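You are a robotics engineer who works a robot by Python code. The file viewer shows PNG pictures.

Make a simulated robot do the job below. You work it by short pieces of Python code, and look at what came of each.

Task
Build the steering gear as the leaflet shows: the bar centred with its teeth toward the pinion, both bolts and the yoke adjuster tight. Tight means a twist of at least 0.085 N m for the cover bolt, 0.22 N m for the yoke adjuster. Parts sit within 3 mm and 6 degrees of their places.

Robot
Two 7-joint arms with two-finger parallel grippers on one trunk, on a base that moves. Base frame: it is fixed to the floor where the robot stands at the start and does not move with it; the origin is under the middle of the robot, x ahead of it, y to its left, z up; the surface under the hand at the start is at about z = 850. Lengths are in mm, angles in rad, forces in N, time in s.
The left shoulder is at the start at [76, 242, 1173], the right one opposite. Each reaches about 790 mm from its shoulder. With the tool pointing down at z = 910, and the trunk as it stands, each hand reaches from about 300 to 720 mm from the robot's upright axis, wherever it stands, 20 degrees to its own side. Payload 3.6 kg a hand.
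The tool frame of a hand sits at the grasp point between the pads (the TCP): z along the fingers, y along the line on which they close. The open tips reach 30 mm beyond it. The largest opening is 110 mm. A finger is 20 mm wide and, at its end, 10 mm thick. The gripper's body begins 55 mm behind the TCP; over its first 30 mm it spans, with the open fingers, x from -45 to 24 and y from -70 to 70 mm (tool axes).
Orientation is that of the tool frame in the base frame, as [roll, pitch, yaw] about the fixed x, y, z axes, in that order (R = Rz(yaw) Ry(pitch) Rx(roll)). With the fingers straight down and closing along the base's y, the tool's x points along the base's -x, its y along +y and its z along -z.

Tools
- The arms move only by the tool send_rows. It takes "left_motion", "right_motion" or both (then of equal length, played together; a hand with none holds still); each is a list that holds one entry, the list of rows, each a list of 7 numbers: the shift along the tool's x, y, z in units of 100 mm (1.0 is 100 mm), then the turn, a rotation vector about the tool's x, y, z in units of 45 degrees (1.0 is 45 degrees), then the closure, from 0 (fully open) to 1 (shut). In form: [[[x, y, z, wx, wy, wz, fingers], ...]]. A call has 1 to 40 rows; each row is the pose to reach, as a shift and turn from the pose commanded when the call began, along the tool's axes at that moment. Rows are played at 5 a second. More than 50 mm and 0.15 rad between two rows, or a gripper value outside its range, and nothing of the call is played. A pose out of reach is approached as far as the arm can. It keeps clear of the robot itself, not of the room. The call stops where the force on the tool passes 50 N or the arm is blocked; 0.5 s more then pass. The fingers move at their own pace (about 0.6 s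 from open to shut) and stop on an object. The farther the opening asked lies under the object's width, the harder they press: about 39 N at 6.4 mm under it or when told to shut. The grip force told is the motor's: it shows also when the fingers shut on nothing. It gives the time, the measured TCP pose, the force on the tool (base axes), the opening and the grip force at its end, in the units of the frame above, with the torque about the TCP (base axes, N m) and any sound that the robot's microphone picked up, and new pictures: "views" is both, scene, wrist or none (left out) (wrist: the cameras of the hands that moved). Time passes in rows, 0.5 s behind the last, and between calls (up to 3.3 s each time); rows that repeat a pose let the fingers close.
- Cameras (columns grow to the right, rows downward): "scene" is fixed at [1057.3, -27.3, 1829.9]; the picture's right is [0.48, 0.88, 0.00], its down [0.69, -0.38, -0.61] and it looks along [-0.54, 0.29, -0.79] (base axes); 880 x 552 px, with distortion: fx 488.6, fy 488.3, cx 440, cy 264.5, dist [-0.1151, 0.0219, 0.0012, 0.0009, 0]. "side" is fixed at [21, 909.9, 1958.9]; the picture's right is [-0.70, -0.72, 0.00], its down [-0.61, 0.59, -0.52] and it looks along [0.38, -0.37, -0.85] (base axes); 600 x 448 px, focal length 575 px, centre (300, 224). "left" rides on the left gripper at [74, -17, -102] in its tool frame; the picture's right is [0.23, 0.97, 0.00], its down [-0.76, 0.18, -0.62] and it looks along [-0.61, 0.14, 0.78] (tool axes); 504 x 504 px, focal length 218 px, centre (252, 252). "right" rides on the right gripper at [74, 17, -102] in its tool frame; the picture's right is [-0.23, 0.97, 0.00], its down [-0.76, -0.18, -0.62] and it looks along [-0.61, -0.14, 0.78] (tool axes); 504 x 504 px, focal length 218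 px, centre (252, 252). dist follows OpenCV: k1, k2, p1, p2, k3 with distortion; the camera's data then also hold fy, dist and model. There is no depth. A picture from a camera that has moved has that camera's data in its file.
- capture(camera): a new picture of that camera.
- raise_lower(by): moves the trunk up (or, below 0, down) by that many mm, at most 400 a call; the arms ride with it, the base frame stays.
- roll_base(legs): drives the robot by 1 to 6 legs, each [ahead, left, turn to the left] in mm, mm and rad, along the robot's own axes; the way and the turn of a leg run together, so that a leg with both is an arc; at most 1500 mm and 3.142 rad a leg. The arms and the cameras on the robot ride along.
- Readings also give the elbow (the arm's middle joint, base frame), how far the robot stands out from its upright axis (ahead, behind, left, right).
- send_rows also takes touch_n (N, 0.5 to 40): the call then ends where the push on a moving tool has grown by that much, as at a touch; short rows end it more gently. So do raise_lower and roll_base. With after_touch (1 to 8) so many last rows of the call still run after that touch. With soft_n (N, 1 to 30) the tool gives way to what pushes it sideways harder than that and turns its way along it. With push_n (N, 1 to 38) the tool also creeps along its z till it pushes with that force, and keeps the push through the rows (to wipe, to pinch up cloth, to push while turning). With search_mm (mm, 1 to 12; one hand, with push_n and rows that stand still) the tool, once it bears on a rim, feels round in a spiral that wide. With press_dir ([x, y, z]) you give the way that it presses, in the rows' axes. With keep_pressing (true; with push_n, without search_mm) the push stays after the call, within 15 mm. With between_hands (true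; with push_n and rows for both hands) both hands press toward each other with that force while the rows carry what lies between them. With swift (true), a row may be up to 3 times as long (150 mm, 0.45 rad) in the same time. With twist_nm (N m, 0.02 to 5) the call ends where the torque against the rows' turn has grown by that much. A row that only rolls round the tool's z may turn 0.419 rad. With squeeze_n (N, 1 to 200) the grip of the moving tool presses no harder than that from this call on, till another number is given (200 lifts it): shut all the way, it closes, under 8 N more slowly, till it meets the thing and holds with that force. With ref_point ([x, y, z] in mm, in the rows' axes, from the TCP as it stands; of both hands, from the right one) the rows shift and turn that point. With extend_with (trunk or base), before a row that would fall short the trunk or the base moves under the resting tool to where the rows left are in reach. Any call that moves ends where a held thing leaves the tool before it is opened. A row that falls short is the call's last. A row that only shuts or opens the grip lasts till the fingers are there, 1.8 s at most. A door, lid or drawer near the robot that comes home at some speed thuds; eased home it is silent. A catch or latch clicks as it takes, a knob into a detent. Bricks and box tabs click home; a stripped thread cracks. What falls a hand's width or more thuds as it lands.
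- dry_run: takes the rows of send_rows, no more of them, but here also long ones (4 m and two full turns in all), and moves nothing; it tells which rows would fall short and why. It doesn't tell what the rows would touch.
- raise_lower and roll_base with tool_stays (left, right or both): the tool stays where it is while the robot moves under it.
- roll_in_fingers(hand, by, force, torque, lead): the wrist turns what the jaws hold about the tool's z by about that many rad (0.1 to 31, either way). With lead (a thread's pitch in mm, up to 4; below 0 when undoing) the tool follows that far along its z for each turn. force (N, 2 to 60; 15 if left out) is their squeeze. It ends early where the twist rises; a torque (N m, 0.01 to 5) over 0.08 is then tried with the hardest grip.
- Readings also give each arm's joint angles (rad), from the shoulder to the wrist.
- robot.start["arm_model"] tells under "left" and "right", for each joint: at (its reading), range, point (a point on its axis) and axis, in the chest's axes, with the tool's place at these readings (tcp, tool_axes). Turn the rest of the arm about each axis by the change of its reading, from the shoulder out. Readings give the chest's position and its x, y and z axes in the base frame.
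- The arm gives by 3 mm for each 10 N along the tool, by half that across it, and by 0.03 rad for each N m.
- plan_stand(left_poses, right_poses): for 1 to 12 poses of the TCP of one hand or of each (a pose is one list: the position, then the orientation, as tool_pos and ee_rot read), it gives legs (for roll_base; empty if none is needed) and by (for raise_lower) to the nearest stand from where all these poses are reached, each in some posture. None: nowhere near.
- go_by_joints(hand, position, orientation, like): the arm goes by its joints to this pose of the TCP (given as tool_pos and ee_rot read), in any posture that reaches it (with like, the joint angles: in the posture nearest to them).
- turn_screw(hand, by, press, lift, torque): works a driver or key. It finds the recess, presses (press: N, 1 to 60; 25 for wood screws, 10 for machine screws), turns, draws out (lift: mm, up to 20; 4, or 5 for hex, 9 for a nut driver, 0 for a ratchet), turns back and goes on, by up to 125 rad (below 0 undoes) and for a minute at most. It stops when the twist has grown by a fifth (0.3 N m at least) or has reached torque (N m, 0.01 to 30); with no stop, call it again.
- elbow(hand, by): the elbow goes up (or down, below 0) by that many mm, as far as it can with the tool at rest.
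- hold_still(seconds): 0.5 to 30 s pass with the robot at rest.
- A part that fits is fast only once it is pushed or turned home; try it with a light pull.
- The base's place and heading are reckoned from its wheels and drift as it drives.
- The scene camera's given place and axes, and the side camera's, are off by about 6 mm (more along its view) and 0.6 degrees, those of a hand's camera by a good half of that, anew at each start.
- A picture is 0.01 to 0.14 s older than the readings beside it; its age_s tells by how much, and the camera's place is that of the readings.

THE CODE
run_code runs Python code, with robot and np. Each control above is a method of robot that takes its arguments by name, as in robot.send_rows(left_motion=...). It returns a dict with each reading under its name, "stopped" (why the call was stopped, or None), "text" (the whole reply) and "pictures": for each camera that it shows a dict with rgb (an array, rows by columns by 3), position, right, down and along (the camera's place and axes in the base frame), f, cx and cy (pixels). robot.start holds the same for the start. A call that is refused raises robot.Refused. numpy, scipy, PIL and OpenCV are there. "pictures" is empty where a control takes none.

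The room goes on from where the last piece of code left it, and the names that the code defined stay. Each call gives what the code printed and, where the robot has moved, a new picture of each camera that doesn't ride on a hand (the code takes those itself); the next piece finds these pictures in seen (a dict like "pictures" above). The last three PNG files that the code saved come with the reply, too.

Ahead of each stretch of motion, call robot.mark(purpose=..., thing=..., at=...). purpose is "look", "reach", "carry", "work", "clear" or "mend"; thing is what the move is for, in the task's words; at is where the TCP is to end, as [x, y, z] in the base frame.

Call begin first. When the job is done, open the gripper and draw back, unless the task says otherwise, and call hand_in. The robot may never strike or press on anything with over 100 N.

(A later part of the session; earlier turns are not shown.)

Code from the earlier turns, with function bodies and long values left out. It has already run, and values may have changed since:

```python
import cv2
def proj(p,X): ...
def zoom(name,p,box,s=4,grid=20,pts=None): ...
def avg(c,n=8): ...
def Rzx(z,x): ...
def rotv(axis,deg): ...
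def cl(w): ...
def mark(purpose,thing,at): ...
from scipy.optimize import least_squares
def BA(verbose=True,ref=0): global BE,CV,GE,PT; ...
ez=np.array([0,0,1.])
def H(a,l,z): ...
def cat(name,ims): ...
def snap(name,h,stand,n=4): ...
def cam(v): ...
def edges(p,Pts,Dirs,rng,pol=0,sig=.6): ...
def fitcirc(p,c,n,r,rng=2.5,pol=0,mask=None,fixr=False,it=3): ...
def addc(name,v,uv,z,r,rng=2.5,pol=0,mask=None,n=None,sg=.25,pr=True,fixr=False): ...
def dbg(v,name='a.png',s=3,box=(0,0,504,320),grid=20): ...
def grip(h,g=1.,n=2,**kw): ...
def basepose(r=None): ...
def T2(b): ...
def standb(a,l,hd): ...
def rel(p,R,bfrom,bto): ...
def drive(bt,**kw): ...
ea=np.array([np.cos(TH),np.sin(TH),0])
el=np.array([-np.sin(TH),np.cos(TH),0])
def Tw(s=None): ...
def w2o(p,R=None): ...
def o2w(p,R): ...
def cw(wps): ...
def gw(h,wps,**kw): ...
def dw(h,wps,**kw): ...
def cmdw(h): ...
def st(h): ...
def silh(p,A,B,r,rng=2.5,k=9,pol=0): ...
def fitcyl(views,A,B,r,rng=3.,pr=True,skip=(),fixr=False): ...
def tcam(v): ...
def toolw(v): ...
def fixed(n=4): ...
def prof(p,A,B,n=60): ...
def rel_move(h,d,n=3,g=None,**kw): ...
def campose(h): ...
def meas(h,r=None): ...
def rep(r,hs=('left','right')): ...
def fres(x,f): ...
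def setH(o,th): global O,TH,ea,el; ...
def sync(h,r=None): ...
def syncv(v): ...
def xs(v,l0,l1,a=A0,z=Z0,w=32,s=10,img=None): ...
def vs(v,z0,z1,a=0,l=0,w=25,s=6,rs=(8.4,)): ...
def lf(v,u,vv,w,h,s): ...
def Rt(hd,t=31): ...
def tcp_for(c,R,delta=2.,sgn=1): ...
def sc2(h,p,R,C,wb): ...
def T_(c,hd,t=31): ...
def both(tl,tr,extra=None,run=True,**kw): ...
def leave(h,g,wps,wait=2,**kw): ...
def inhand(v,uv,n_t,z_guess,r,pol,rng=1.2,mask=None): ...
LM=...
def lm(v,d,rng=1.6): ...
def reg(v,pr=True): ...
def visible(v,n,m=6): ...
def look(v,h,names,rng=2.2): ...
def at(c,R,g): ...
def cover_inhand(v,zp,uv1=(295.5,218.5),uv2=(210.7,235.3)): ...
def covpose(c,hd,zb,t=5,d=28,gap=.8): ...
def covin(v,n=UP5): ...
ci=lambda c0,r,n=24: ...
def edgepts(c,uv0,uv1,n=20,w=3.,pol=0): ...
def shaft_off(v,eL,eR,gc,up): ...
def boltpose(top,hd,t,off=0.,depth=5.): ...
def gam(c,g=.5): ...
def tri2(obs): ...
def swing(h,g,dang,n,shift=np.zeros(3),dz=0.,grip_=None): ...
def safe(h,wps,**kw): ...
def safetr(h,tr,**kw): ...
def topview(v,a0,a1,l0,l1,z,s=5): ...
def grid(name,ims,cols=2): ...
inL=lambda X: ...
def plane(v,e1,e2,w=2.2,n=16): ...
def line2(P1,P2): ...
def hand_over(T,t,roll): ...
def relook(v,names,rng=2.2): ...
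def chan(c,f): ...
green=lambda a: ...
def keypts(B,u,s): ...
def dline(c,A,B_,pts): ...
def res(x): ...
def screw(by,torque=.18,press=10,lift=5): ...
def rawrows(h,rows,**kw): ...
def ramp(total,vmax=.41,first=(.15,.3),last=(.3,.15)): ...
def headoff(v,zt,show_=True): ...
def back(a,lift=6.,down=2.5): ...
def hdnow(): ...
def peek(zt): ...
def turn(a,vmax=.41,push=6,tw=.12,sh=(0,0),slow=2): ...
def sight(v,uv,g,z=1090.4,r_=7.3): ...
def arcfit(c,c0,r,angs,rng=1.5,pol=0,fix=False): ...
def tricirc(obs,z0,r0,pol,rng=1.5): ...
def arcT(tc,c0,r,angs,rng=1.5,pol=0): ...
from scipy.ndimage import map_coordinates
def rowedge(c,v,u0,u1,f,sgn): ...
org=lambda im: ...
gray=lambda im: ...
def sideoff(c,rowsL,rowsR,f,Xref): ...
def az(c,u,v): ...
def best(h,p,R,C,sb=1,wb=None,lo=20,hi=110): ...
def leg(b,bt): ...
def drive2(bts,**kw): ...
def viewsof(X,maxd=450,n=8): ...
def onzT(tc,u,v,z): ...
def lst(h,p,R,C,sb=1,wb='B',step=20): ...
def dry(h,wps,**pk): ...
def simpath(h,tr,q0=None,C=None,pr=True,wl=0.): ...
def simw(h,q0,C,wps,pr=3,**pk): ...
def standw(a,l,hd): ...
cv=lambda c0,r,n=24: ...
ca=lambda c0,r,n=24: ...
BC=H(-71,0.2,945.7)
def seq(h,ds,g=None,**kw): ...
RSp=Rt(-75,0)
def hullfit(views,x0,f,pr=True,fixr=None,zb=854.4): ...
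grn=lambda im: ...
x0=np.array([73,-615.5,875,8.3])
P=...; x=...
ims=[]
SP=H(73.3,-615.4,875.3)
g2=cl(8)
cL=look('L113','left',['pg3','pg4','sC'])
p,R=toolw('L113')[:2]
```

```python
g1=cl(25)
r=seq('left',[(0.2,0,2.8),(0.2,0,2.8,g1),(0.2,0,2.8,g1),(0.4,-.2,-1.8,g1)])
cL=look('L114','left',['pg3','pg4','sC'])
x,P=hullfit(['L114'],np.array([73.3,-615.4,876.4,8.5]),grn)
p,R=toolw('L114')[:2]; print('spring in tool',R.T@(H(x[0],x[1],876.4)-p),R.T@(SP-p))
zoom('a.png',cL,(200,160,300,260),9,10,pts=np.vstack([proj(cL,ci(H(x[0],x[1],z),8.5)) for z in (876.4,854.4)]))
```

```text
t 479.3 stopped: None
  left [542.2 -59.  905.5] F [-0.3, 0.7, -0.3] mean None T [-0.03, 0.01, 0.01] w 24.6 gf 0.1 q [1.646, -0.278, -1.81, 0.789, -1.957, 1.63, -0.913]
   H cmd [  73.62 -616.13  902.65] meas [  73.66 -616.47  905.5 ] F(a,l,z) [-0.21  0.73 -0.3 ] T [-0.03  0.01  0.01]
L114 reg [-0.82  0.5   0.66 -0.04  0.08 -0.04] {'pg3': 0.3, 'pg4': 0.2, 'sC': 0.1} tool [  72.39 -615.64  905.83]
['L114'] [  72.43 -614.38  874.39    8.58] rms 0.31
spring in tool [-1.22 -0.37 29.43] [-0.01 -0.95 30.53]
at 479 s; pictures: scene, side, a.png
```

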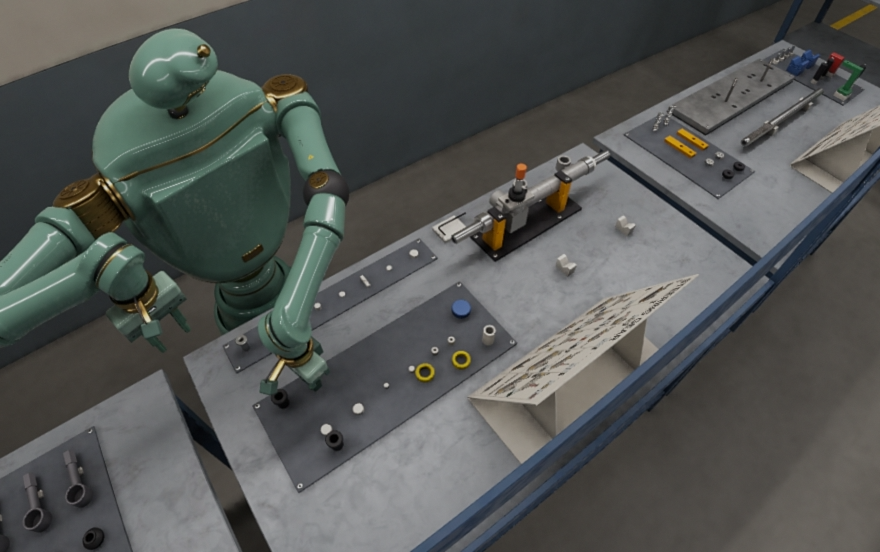

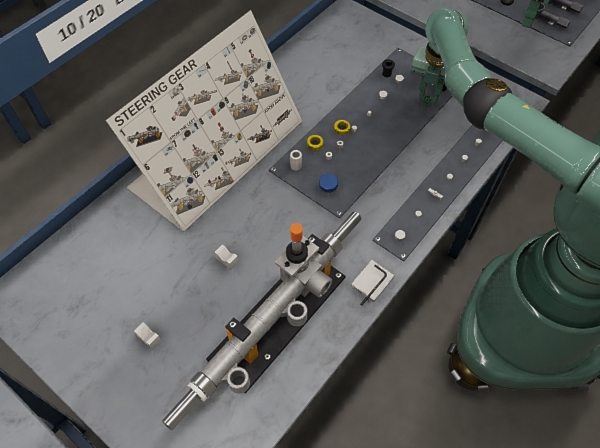

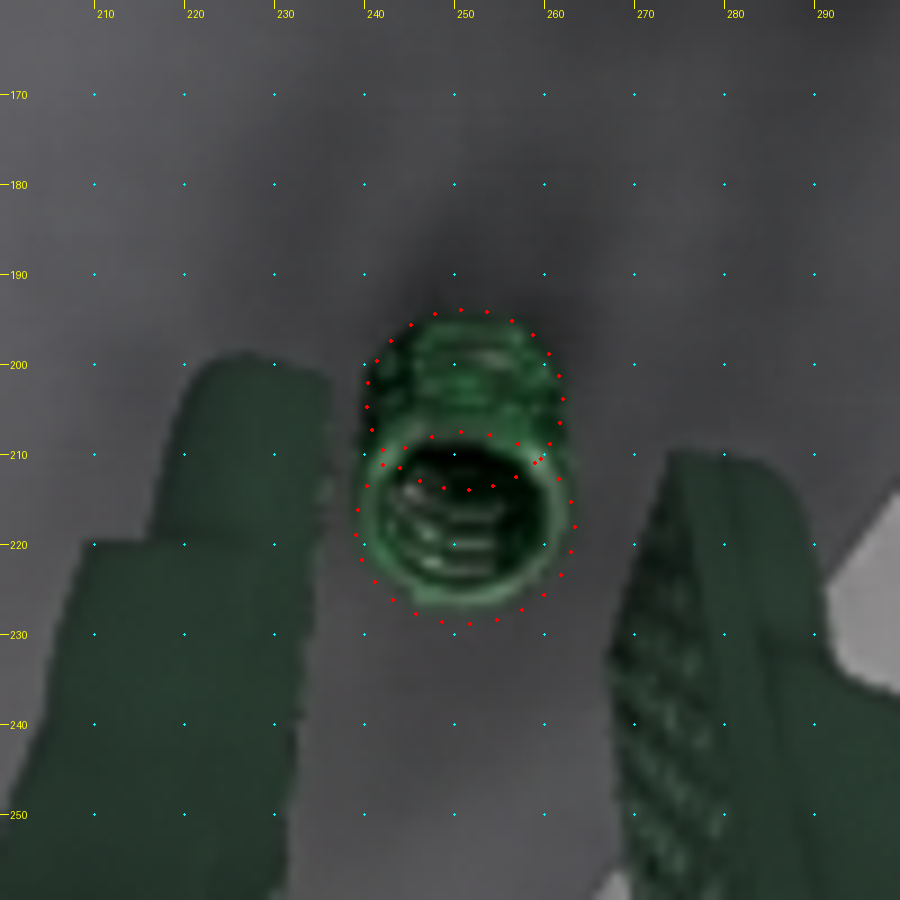

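```python
r=seq('left',[(0,0,-.9),(0,0,-1.5)])
```

```text
t 479.8 stopped: None
  left [542.2 -59.3 903.6] F [0.7, 0.6, -0.3] mean None T [-0.02, -0.01, -0.03] w 24.6 gf 0.1 q [1.642, -0.281, -1.81, 0.78, -1.957, 1.628, -0.918]
   H cmd [  73.62 -616.13  901.15] meas [  73.63 -616.77  903.6 ] F(a,l,z) [ 0.77  0.51 -0.3 ] T [-0.02 -0.01 -0.03]
at 480 s; pictures: scene, side
```

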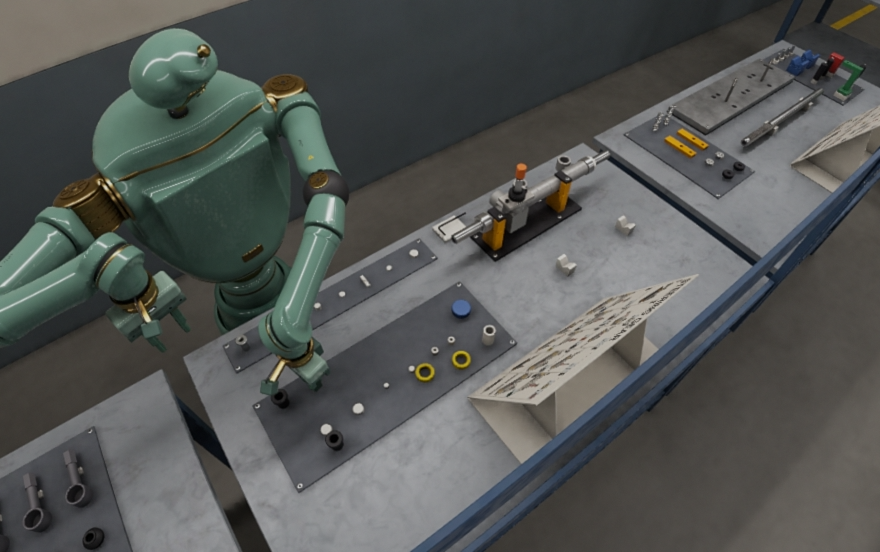

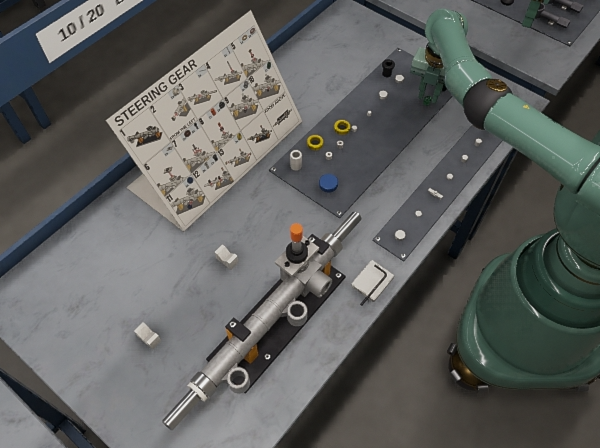

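```python
r=seq('left',[(0,0,-.8),(0,0,-.8),(0,0,-.8,1.),(0,0,-.8,1.)],squeeze_n=16)
cL=look('L115','left',['pg3','pg4','sC'])
zoom('a.png',cL,(200,160,300,260),9,10)
```

```text
t 482.0 stopped: None
  left [542.3 -58.6 903.4] F [-0.2, 0.5, 0.7] mean [-0.18, 0.04, 0.56] T [0.02, -0.02, -0.01] w 16.2 gf 13.9 q [1.639, -0.286, -1.812, 0.768, -1.955, 1.628, -0.923]
   H cmd [  73.62 -616.13  900.35] meas [  73.8  -616.08  903.4 ] F(a,l,z) [-0.14  0.52  0.7 ] T [ 0.02 -0.02 -0.01]
L115 reg [-1.15  1.5   0.75  0.    0.09 -0.04] {'pg3': 0.3, 'pg4': 0.3, 'sC': 0.1} tool [  73.29 -615.74  903.56]
at 482 s; pictures: scene, side, a.png
```

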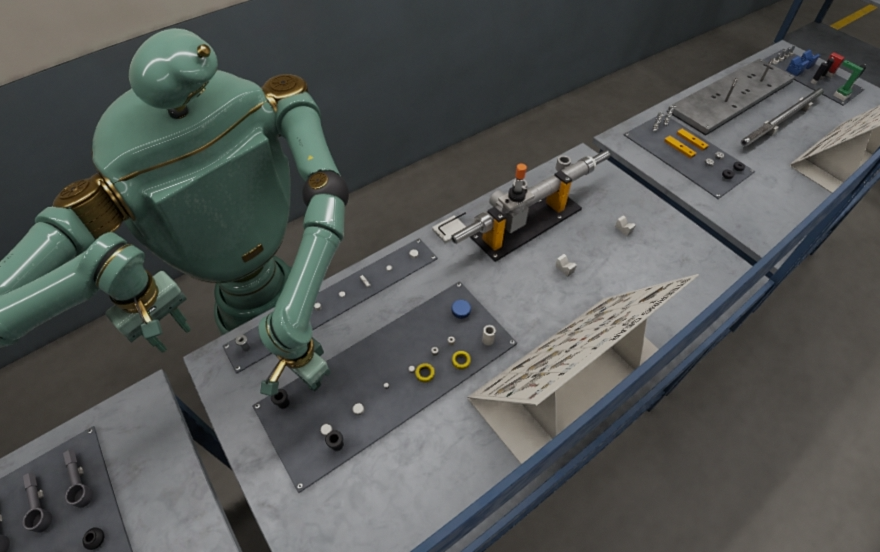

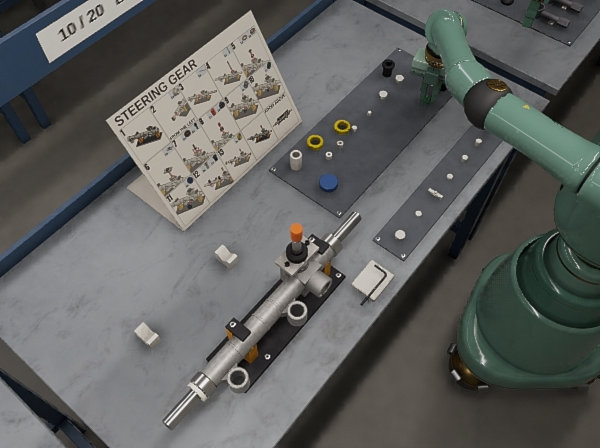

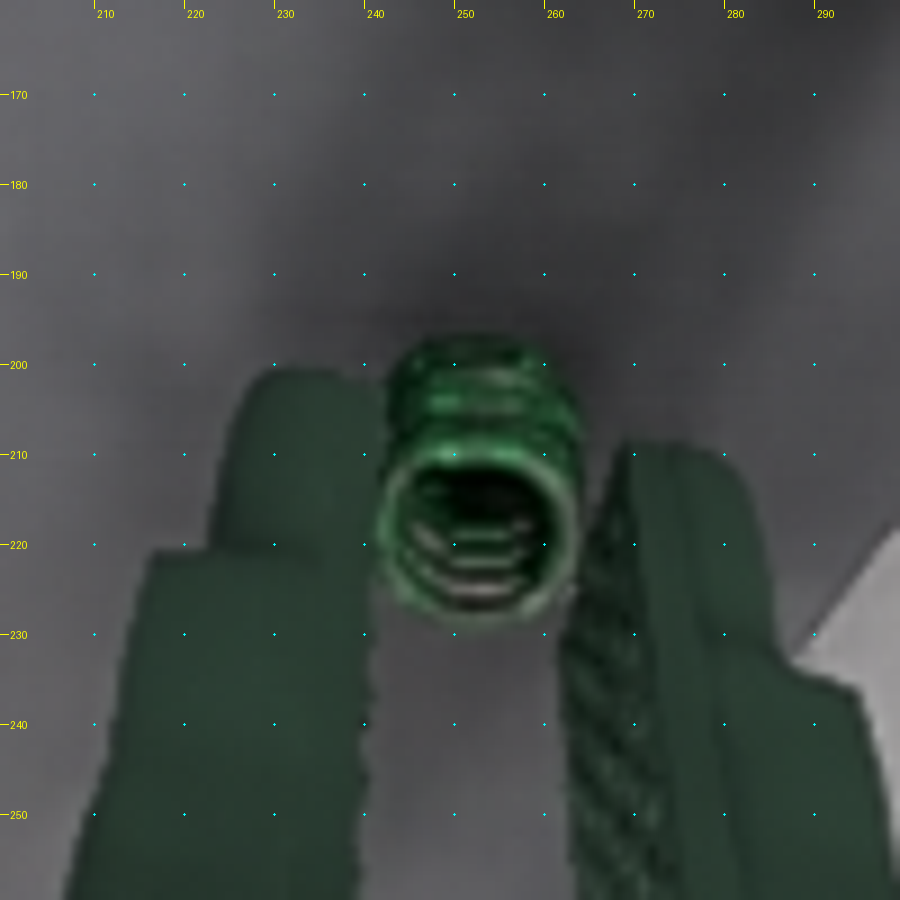

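```python
mark('carry','spring',H(-101,0,945))
r=seq('left',[(0,0,5),(0,0,13)])
cL=look('L116','left',['pg3','pg4','sC'])
cat('a.png',[zoom(None,cam(v),(220,180,290,250),9,10) for v in ('L115','L116')])
RB2=Rzx(ea,-el)
p,R=cmdw('left')[:2]
w=[(p+50*ez,R,1.),(H(30,-330,1010),rotv(el,-25)@Rt(-80,0),1.),(H(-105,-130,1025),rotv(el,-70)@Rt(-90,0),1.),(H(-146,-15,960),RB2,1.),(H(-141,0,945.5),RB2,1.)]
print(dry('left',w,v=36,w=.12,blend=25))
print(dry('left',w+[(H(-90,0,945.5),RB2,1.)],v=36,w=.12,blend=5))
```

```text
t 482.6 stopped: None
  left [544. -58. 915.] F [0.0, -0.8, -0.6] mean None T [0.02, 0.02, -0.04] w 16.2 gf 13.8 q [1.665, -0.276, -1.806, 0.789, -1.948, 1.648, -0.923]
   H cmd [  73.62 -616.13  913.35] meas [  75.55 -615.65  915.  ] F(a,l,z) [-0.1  -0.79 -0.6 ] T [ 0.02  0.02 -0.04]
L116 reg [-0.59  0.12  1.24 -0.04  0.06 -0.01] {'pg3': 0.2, 'pg4': 0.2, 'sC': 0.1} tool [  73.7  -615.    915.67]
(23, 'every row is in reach')
(25, 'every row is in reach')
at 483 s; pictures: scene, side, a.png
```

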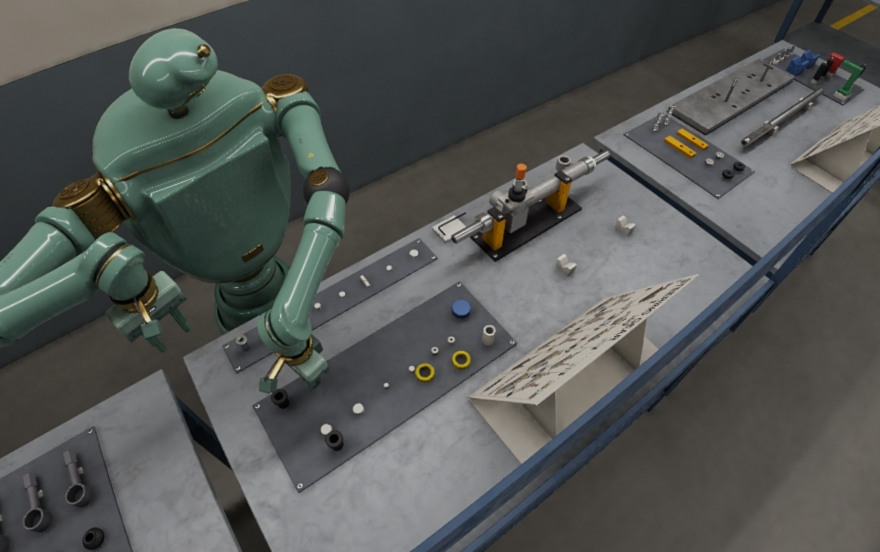

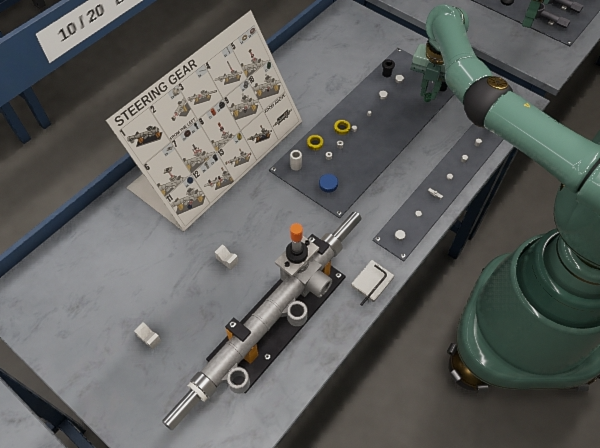

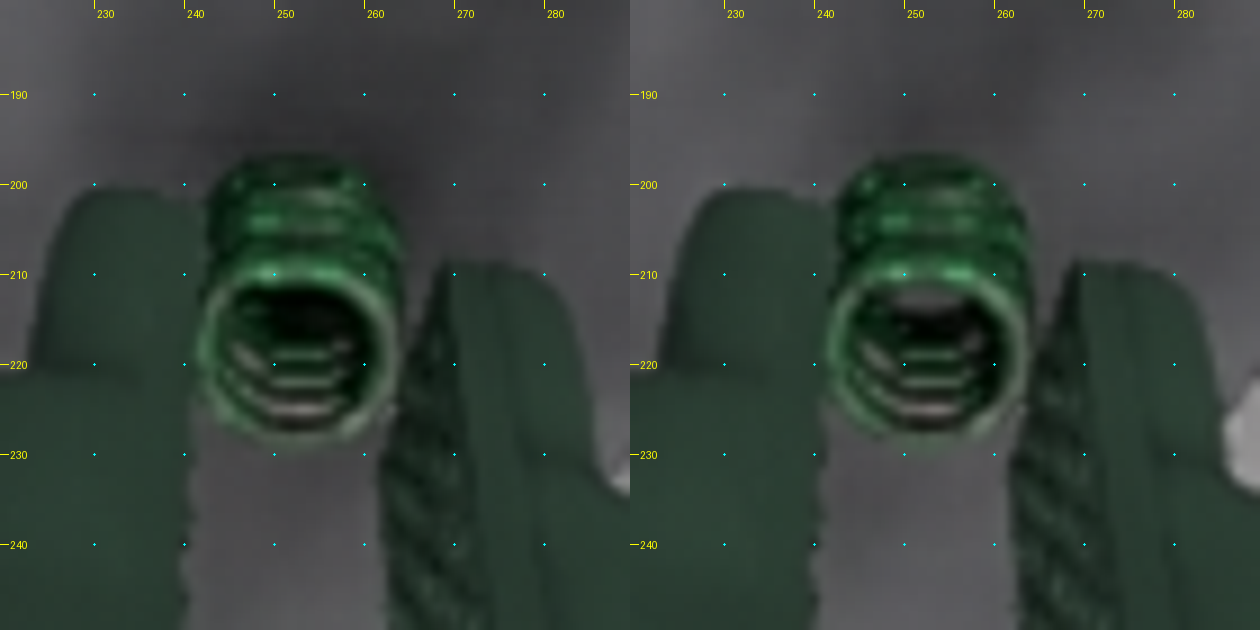

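```python
r=safe('left',w,v=36,w=.12,blend=25)
cL=snap('L117','left',5); cL=cam('L117')
names=[n for n in LM if visible('L117',n) and n not in('orange','hR','hL')]; print(names)
cat('a.png',[zoom(None,cL,(0,0,504,300),1.8,20,pts=[proj(cL,PT[n]) for n in names]),zoom(None,gam(cL,.7),(205,150,305,250),9,10,pts=proj(cL,cv(BC,19.7)))])
```

```text
t 488.0 stopped: None
  left [269.1 536.1 947.9] F [0.7, 1.0, -0.5] mean None T [-0.02, 0.03, -0.02] w 16.2 gf 14.1 q [1.986, 1.805, -2.571, 1.712, -1.787, -0.857, -1.176]
   H cmd [-141.    -0.   945.5] meas [-140.1     2.43  947.9 ] F(a,l,z) [ 0.82  0.91 -0.5 ] T [-0.02  0.03 -0.02]
['fA', 'fB', 'fD', 'clR', 'clL', 'ear1']
at 488 s; pictures: scene, side, a.png
```

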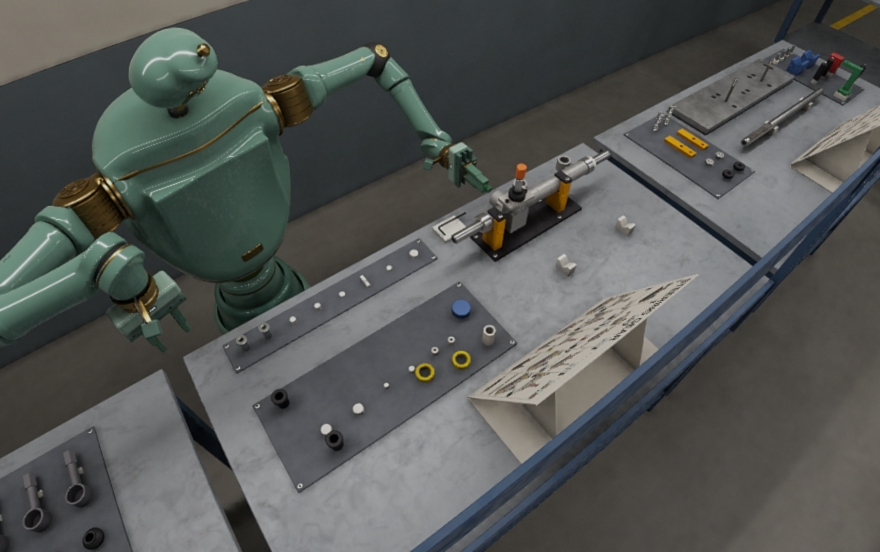

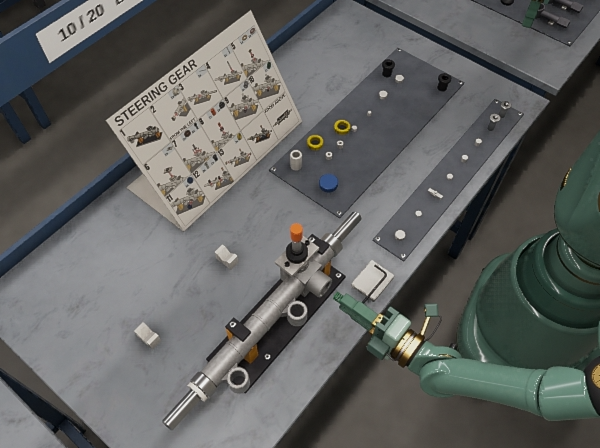

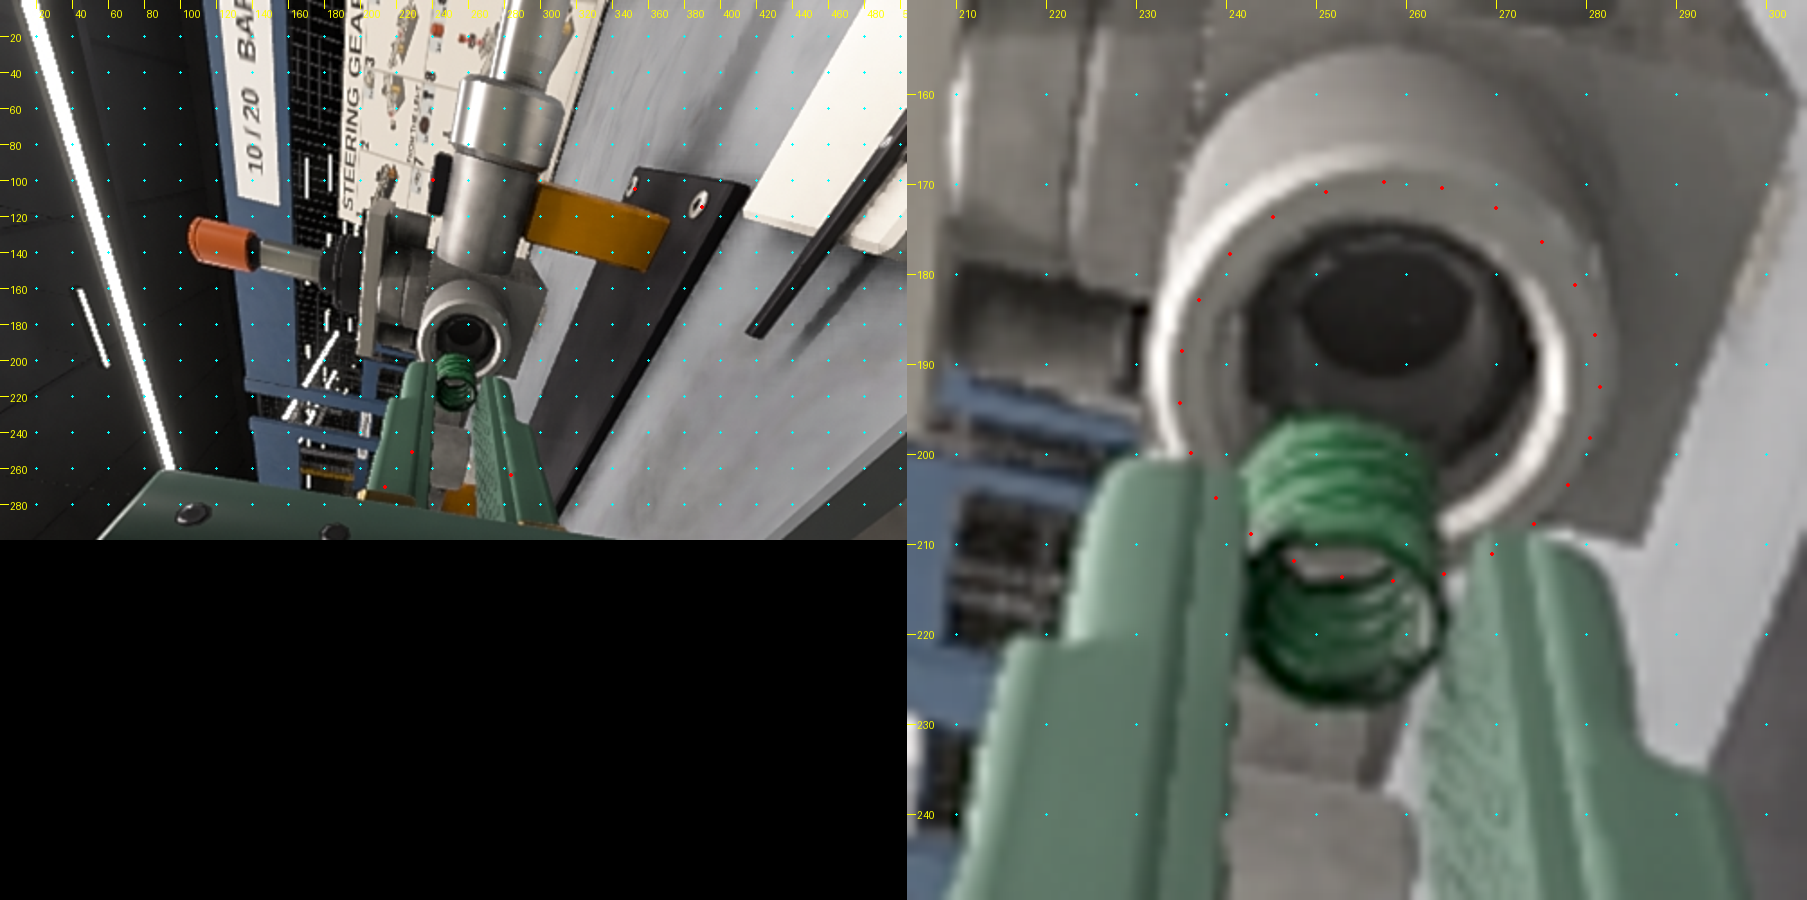

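```python
ct=lambda c0,r,n=24:np.array([np.array(c0)+r*np.array([np.cos(t),np.sin(t),0]) for t in np.linspace(0,2*np.pi,n,endpoint=False)])
def arcs(tc,c0,r,angs,rng=1.5,pol=0,f=gray,fix=False):
    g=f(tc['rgb'].astype(float)); pts=[]; s=np.arange(-rng,rng+.01,.05)
    for t in np.radians(angs):
        e=np.array([np.cos(t),np.sin(t),0]); uv=proj(tc,c0+(r+s)[:,None]*e); pr=map_coordinates(g,[uv[:,1],uv[:,0]],order=3); gr=np.gradient(pr); gr=np.abs(gr) if pol==0 else gr*pol
        pts.append(c0+(r+s[np.argmax(gr)])*e)
    pts=np.array(pts); ff=lambda x: np.linalg.norm(pts[:,:2]-x[:2],axis=1)-(r if fix else x[2])
    x=least_squares(ff,np.r_[c0[:2],r],loss='soft_l1',f_scale=.15).x; return np.r_[x[:2],c0[2]].round(2),round(x[2],2),round(np.std(ff(x)),2)
tc=tcam('L117')
print('bore',arcs(tc,onzT(tc,257.5,191,71.5),15.2,np.r_[-120:125:10],1.3,1))
print('pocket bottom',arcs(tc,onzT(tc,257.7,182,92.5),9.3,np.r_[90:275:10],1.5,1))
print('spring rear',arcs(tc,np.array([-.8,0,28.3]),8.3,np.r_[110:255:10],1.2,1))
print('spring tip',arcs(tc,np.array([-.8,0,50.3]),8.3,np.r_[-60:85:10],1.5,-1,grn))
zoom('a.png',gam(tc,.7),(220,160,295,235),12,10,pts=np.vstack([proj(tc,ct([-.8,0,28.3],8.3)),proj(tc,ct([-.8,0,50.3],8.3))]))
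```

```text
bore (array([ 1.91,  4.82, 71.5 ]), np.float64(14.66), np.float64(0.47))
pocket bottom (array([ 2.03,  5.22, 92.5 ]), np.float64(9.15), np.float64(0.51))
spring rear (array([ 0.44,  0.75, 28.3 ]), np.float64(8.82), np.float64(0.37))
spring tip (array([-2.04, -0.15, 50.3 ]), np.float64(9.19), np.float64(0.47))
at 488 s; pictures: a.png
```

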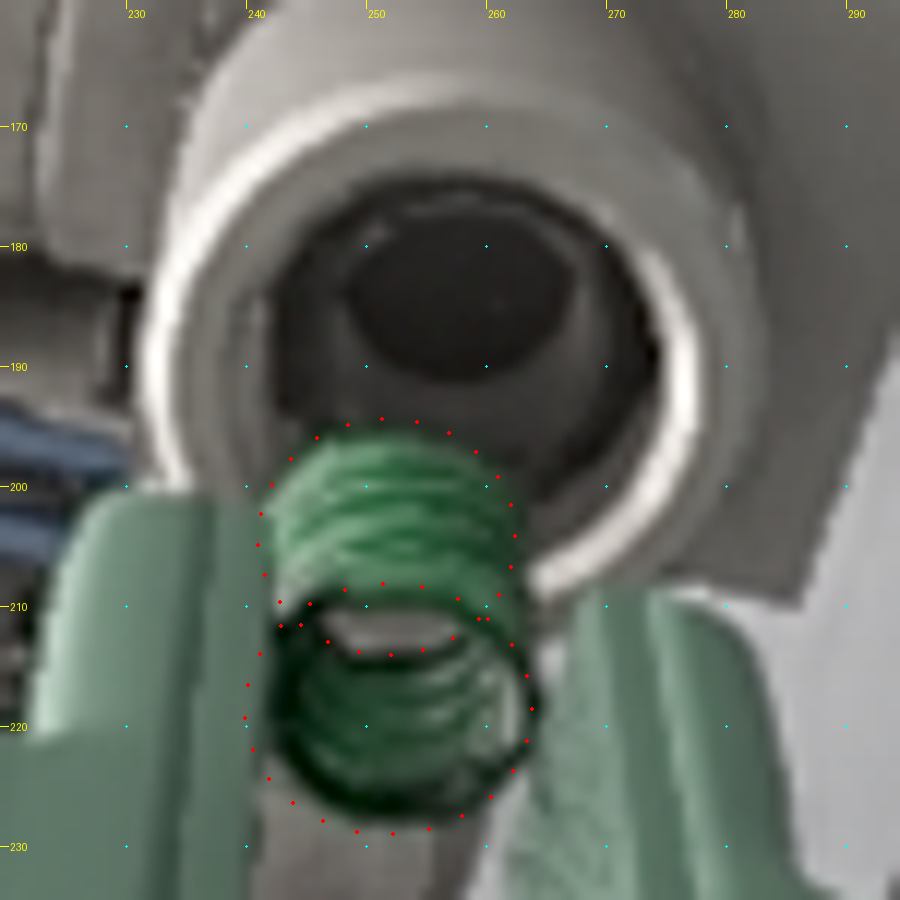

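```python
r=seq('left',[(6,-.8,-2),(14,-1.2,-3),(21,-1.2,-3)])
cL=snap('L118','left',5); tc=tcam('L118')
zoom('a.png',gam(tc,.7),(220,160,295,235),12,10)
```

```text
t 488.9 stopped: None
  left [290.1 533.8 945.3] F [-0.5, 0.0, -0.5] mean None T [0.0, 0.0, -0.02] w 16.2 gf 14.0 q [1.929, 1.688, -2.58, 1.684, -1.614, -0.934, -1.23]
   H cmd [-120.    -1.2  942.5] meas [-119.42   -1.91  945.3 ] F(a,l,z) [-0.5   0.06 -0.5 ] T [ 0.    0.   -0.02]
at 489 s; pictures: scene, side, a.png
```

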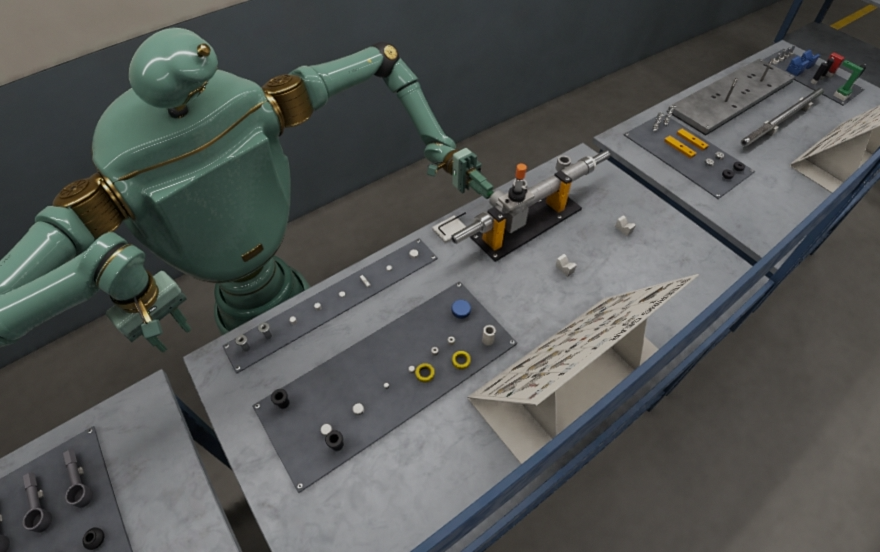

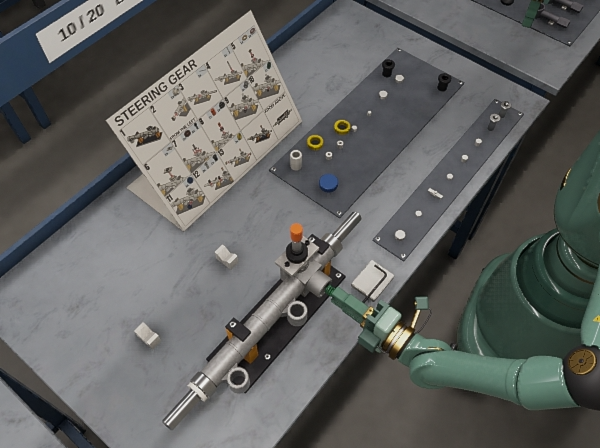

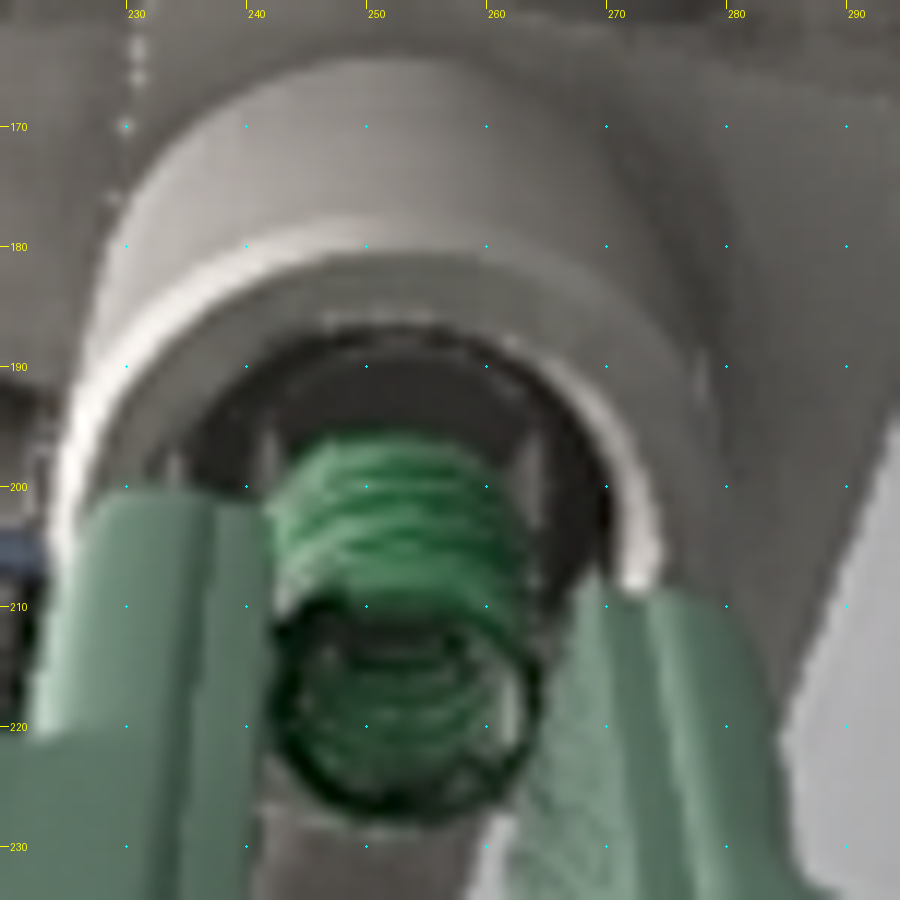

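```python
def borefit(v,zf,uv=None):
    tc=tcam(v); c0=np.array([0,0,zf]) if uv is None else onzT(tc,*uv,zf)
    for it in range(2):
        a=arcs(tc,c0,19.7,np.r_[-75:40:6],1.3,1); c0=a[0]
    return a
print(borefit('L117',70.3,(257.5,191)),borefit('L118',49.6,(252.5,205)))
for v,zf,uv in (('L117',70.3,(257.5,191)),('L118',49.6,(252.5,205))):
    tc=tcam(v); c0=onzT(tc,*uv,zf+1.2)
    for it in range(2):
        a=arcs(tc,c0,15.2,np.r_[-80:100:8],1.2,1,fix=True); c0=a[0]
    print(v,a)
tc=tcam('L118'); print('pocket mouth sides',onzT(tc,242,198,60),onzT(tc,264,199,60))
```

```text
(array([ 2.11,  4.22, 70.3 ]), np.float64(19.38), np.float64(0.65)) (array([-1.34,  0.42, 49.6 ]), np.float64(19.9), np.float64(0.44))
L117 (array([ 1.38,  4.42, 71.5 ]), np.float64(15.2), np.float64(0.41))
L118 (array([-1.64,  0.48, 50.8 ]), np.float64(15.2), np.float64(0.32))
pocket mouth sides [-1.62 -7.82 60.  ] [ 1.49  9.7  60.  ]
at 489 s; pictures: none, as the robot has not moved
```

```python
r=seq('left',[(d,.4,-.2) for d in (3,6,8,9.5,11,13,15.5,17.5,19,20,21,22)],touch_n=3)
cL=snap('L119','left',5); tc=tcam('L119')
zoom('a.png',gam(tc,.7),(215,170,295,250),12,10)
```

```text
t 491.4 stopped: None
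  left [310.  536.9 944. ] F [-3.0, -0.4, 0.2] mean None T [-0.01, 0.07, 0.01] w 16.2 gf 14.2 q [1.883, 1.592, -2.578, 1.646, -1.499, -0.986, -1.244]
   H cmd [-98.   -0.8 942.3] meas [-99.32  -0.76 944.  ] F(a,l,z) [-3.03 -0.03  0.2 ] T [-0.    0.07  0.01]
at 491 s; pictures: scene, side, a.png
```

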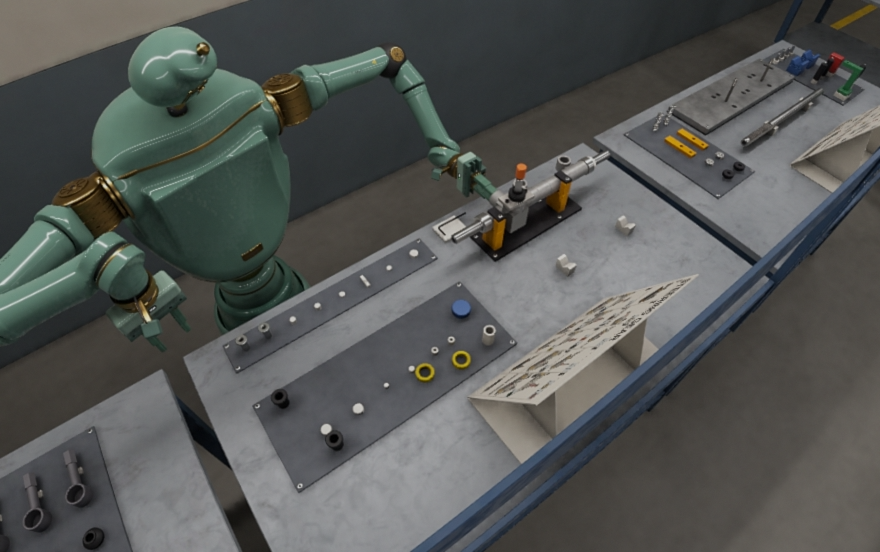

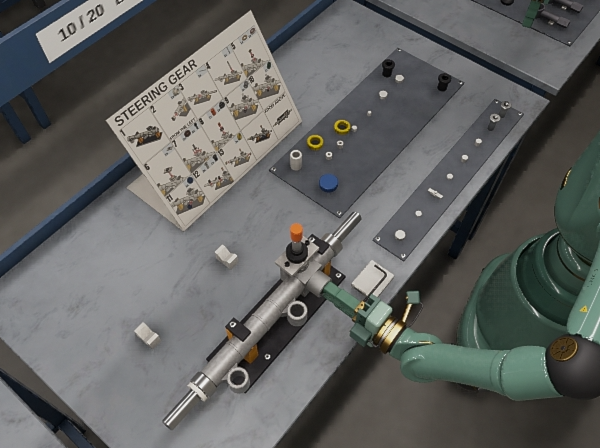

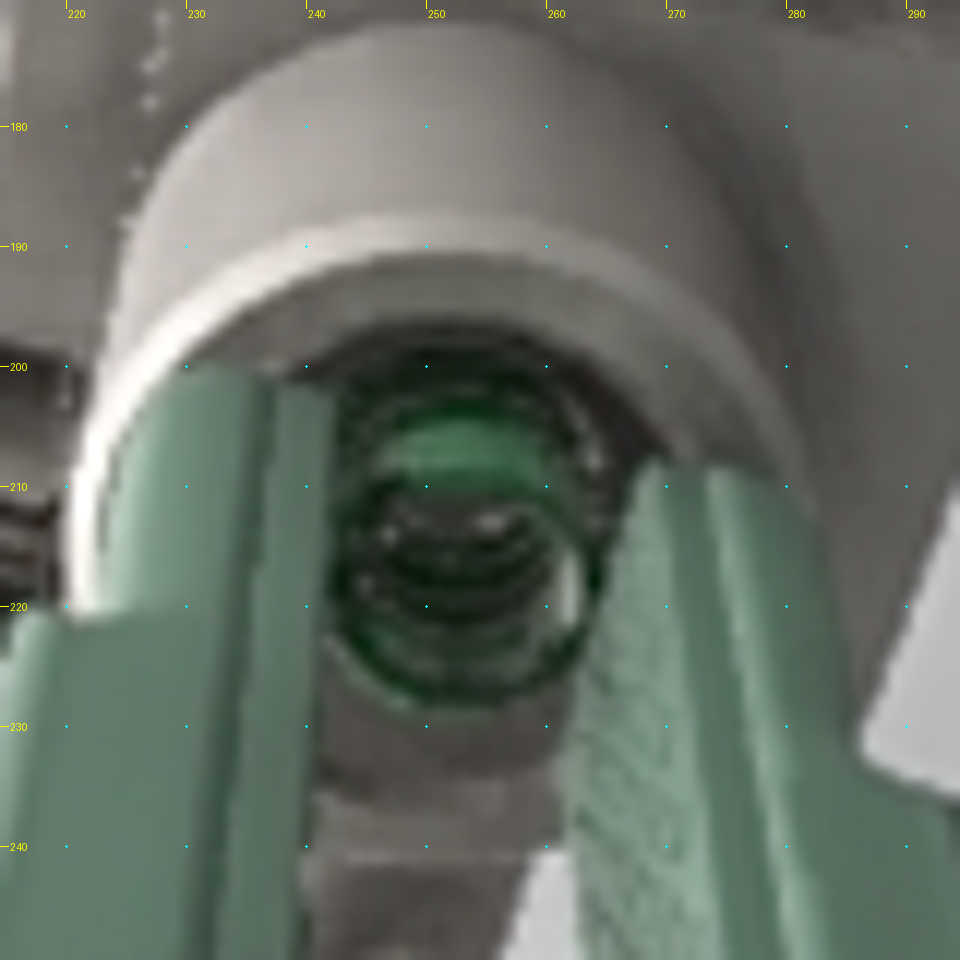

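```python
g1=cl(25)
r=seq('left',[(-1.2,0,0),(-1.2,0,0,g1),(-1.2,0,0,g1)])
cL=snap('L120','left',5); tc=tcam('L120')
zoom('a.png',gam(tc,.7),(215,170,295,250),12,10)
```

```text
t 492.8 stopped: None
  left [309.  537.8 946. ] F [-1.7, -0.8, -0.4] mean [-1.42, -0.71, -0.34] T [0.02, -0.03, 0.0] w 24.8 gf 0.1 q [1.883, 1.597, -2.573, 1.649, -1.51, -0.976, -1.244]
   H cmd [-99.2  -0.8 942.3] meas [-100.22    0.23  946.  ] F(a,l,z) [-1.78 -0.59 -0.4 ] T [ 0.02 -0.03  0.  ]
at 493 s; pictures: scene, side, a.png
```

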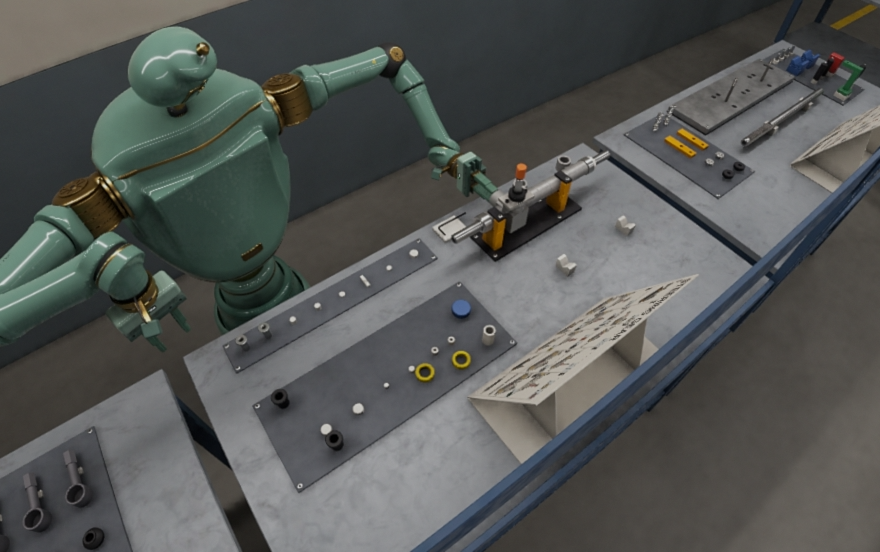

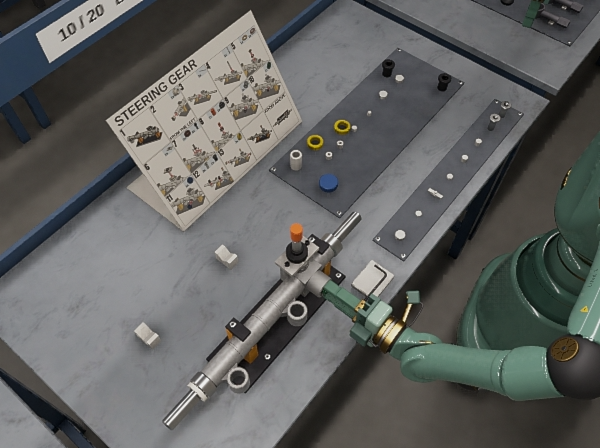

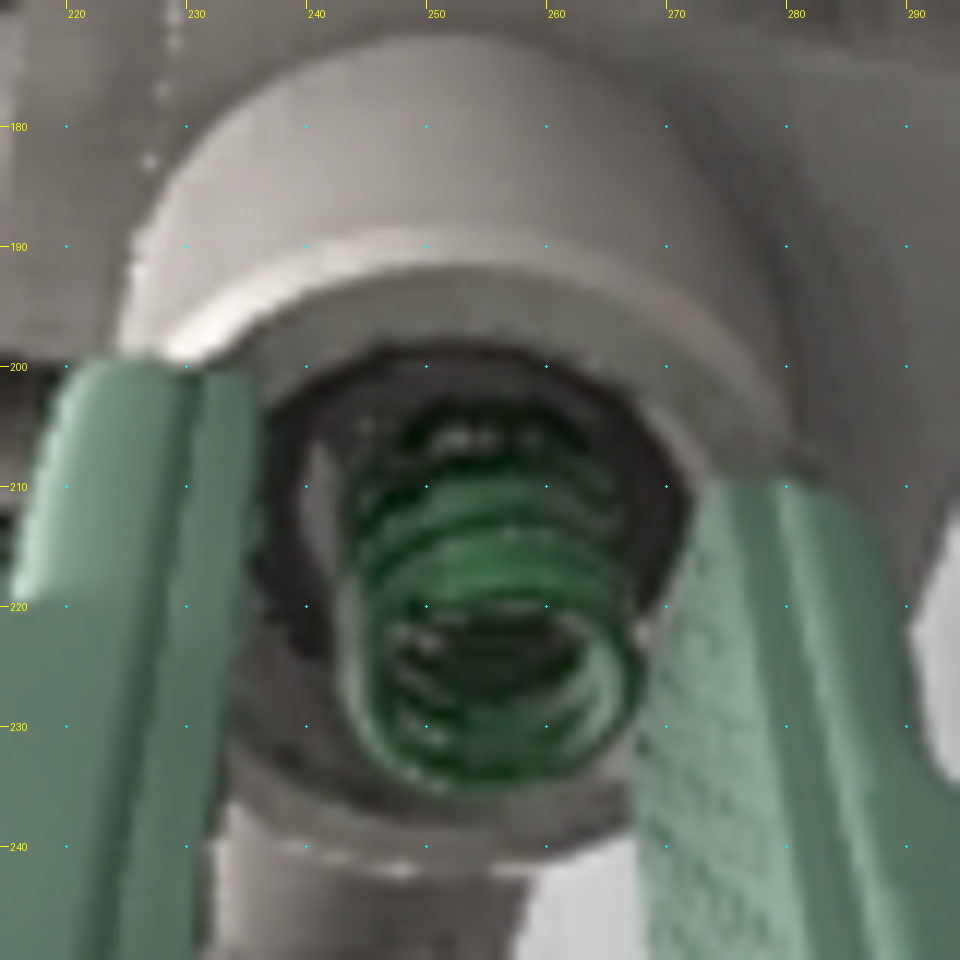

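```python
cL=snap('L121','left',5,n=8); tc=tcam('L121')
print(borefit('L121',30.,(254,217)))
for z in (18,21,24,28):
    c0=onzT(tc,256,227.3,z); print(z,c0.round(1),arcs(tc,c0,7.9,np.r_[0:360:12],1.5,0,grn))
ims=[zoom(None,gam(tc,.55),(220,185,290,250),13,10,pts=np.vstack([proj(tc,ct([-1.8,1.2,39.5],9.3)),proj(tc,ct([-1.8,.8,30],16.5,48))]))]
sd=avg('side',6) ; ims.append(zoom(None,sd,(300,265,360,320),14,10))
cat('a.png',ims)
```

```text
(array([-0.77,  0.35, 30.  ]), np.float64(19.42), np.float64(0.35))
18 [-0.5  2.7 18. ] (array([ 0.37,  2.58, 18.  ]), np.float64(7.29), np.float64(0.77))
21 [-2.4  3.2 21. ] (array([-2.09,  3.3 , 21.  ]), np.float64(6.88), np.float64(0.72))
24 [-4.2  3.7 24. ] (array([-3.93,  3.8 , 24.  ]), np.float64(7.02), np.float64(0.78))
28 [-6.6  4.4 28. ] (array([-6.65,  4.58, 28.  ]), np.float64(7.06), np.float64(0.68))
at 493 s; pictures: a.png
```

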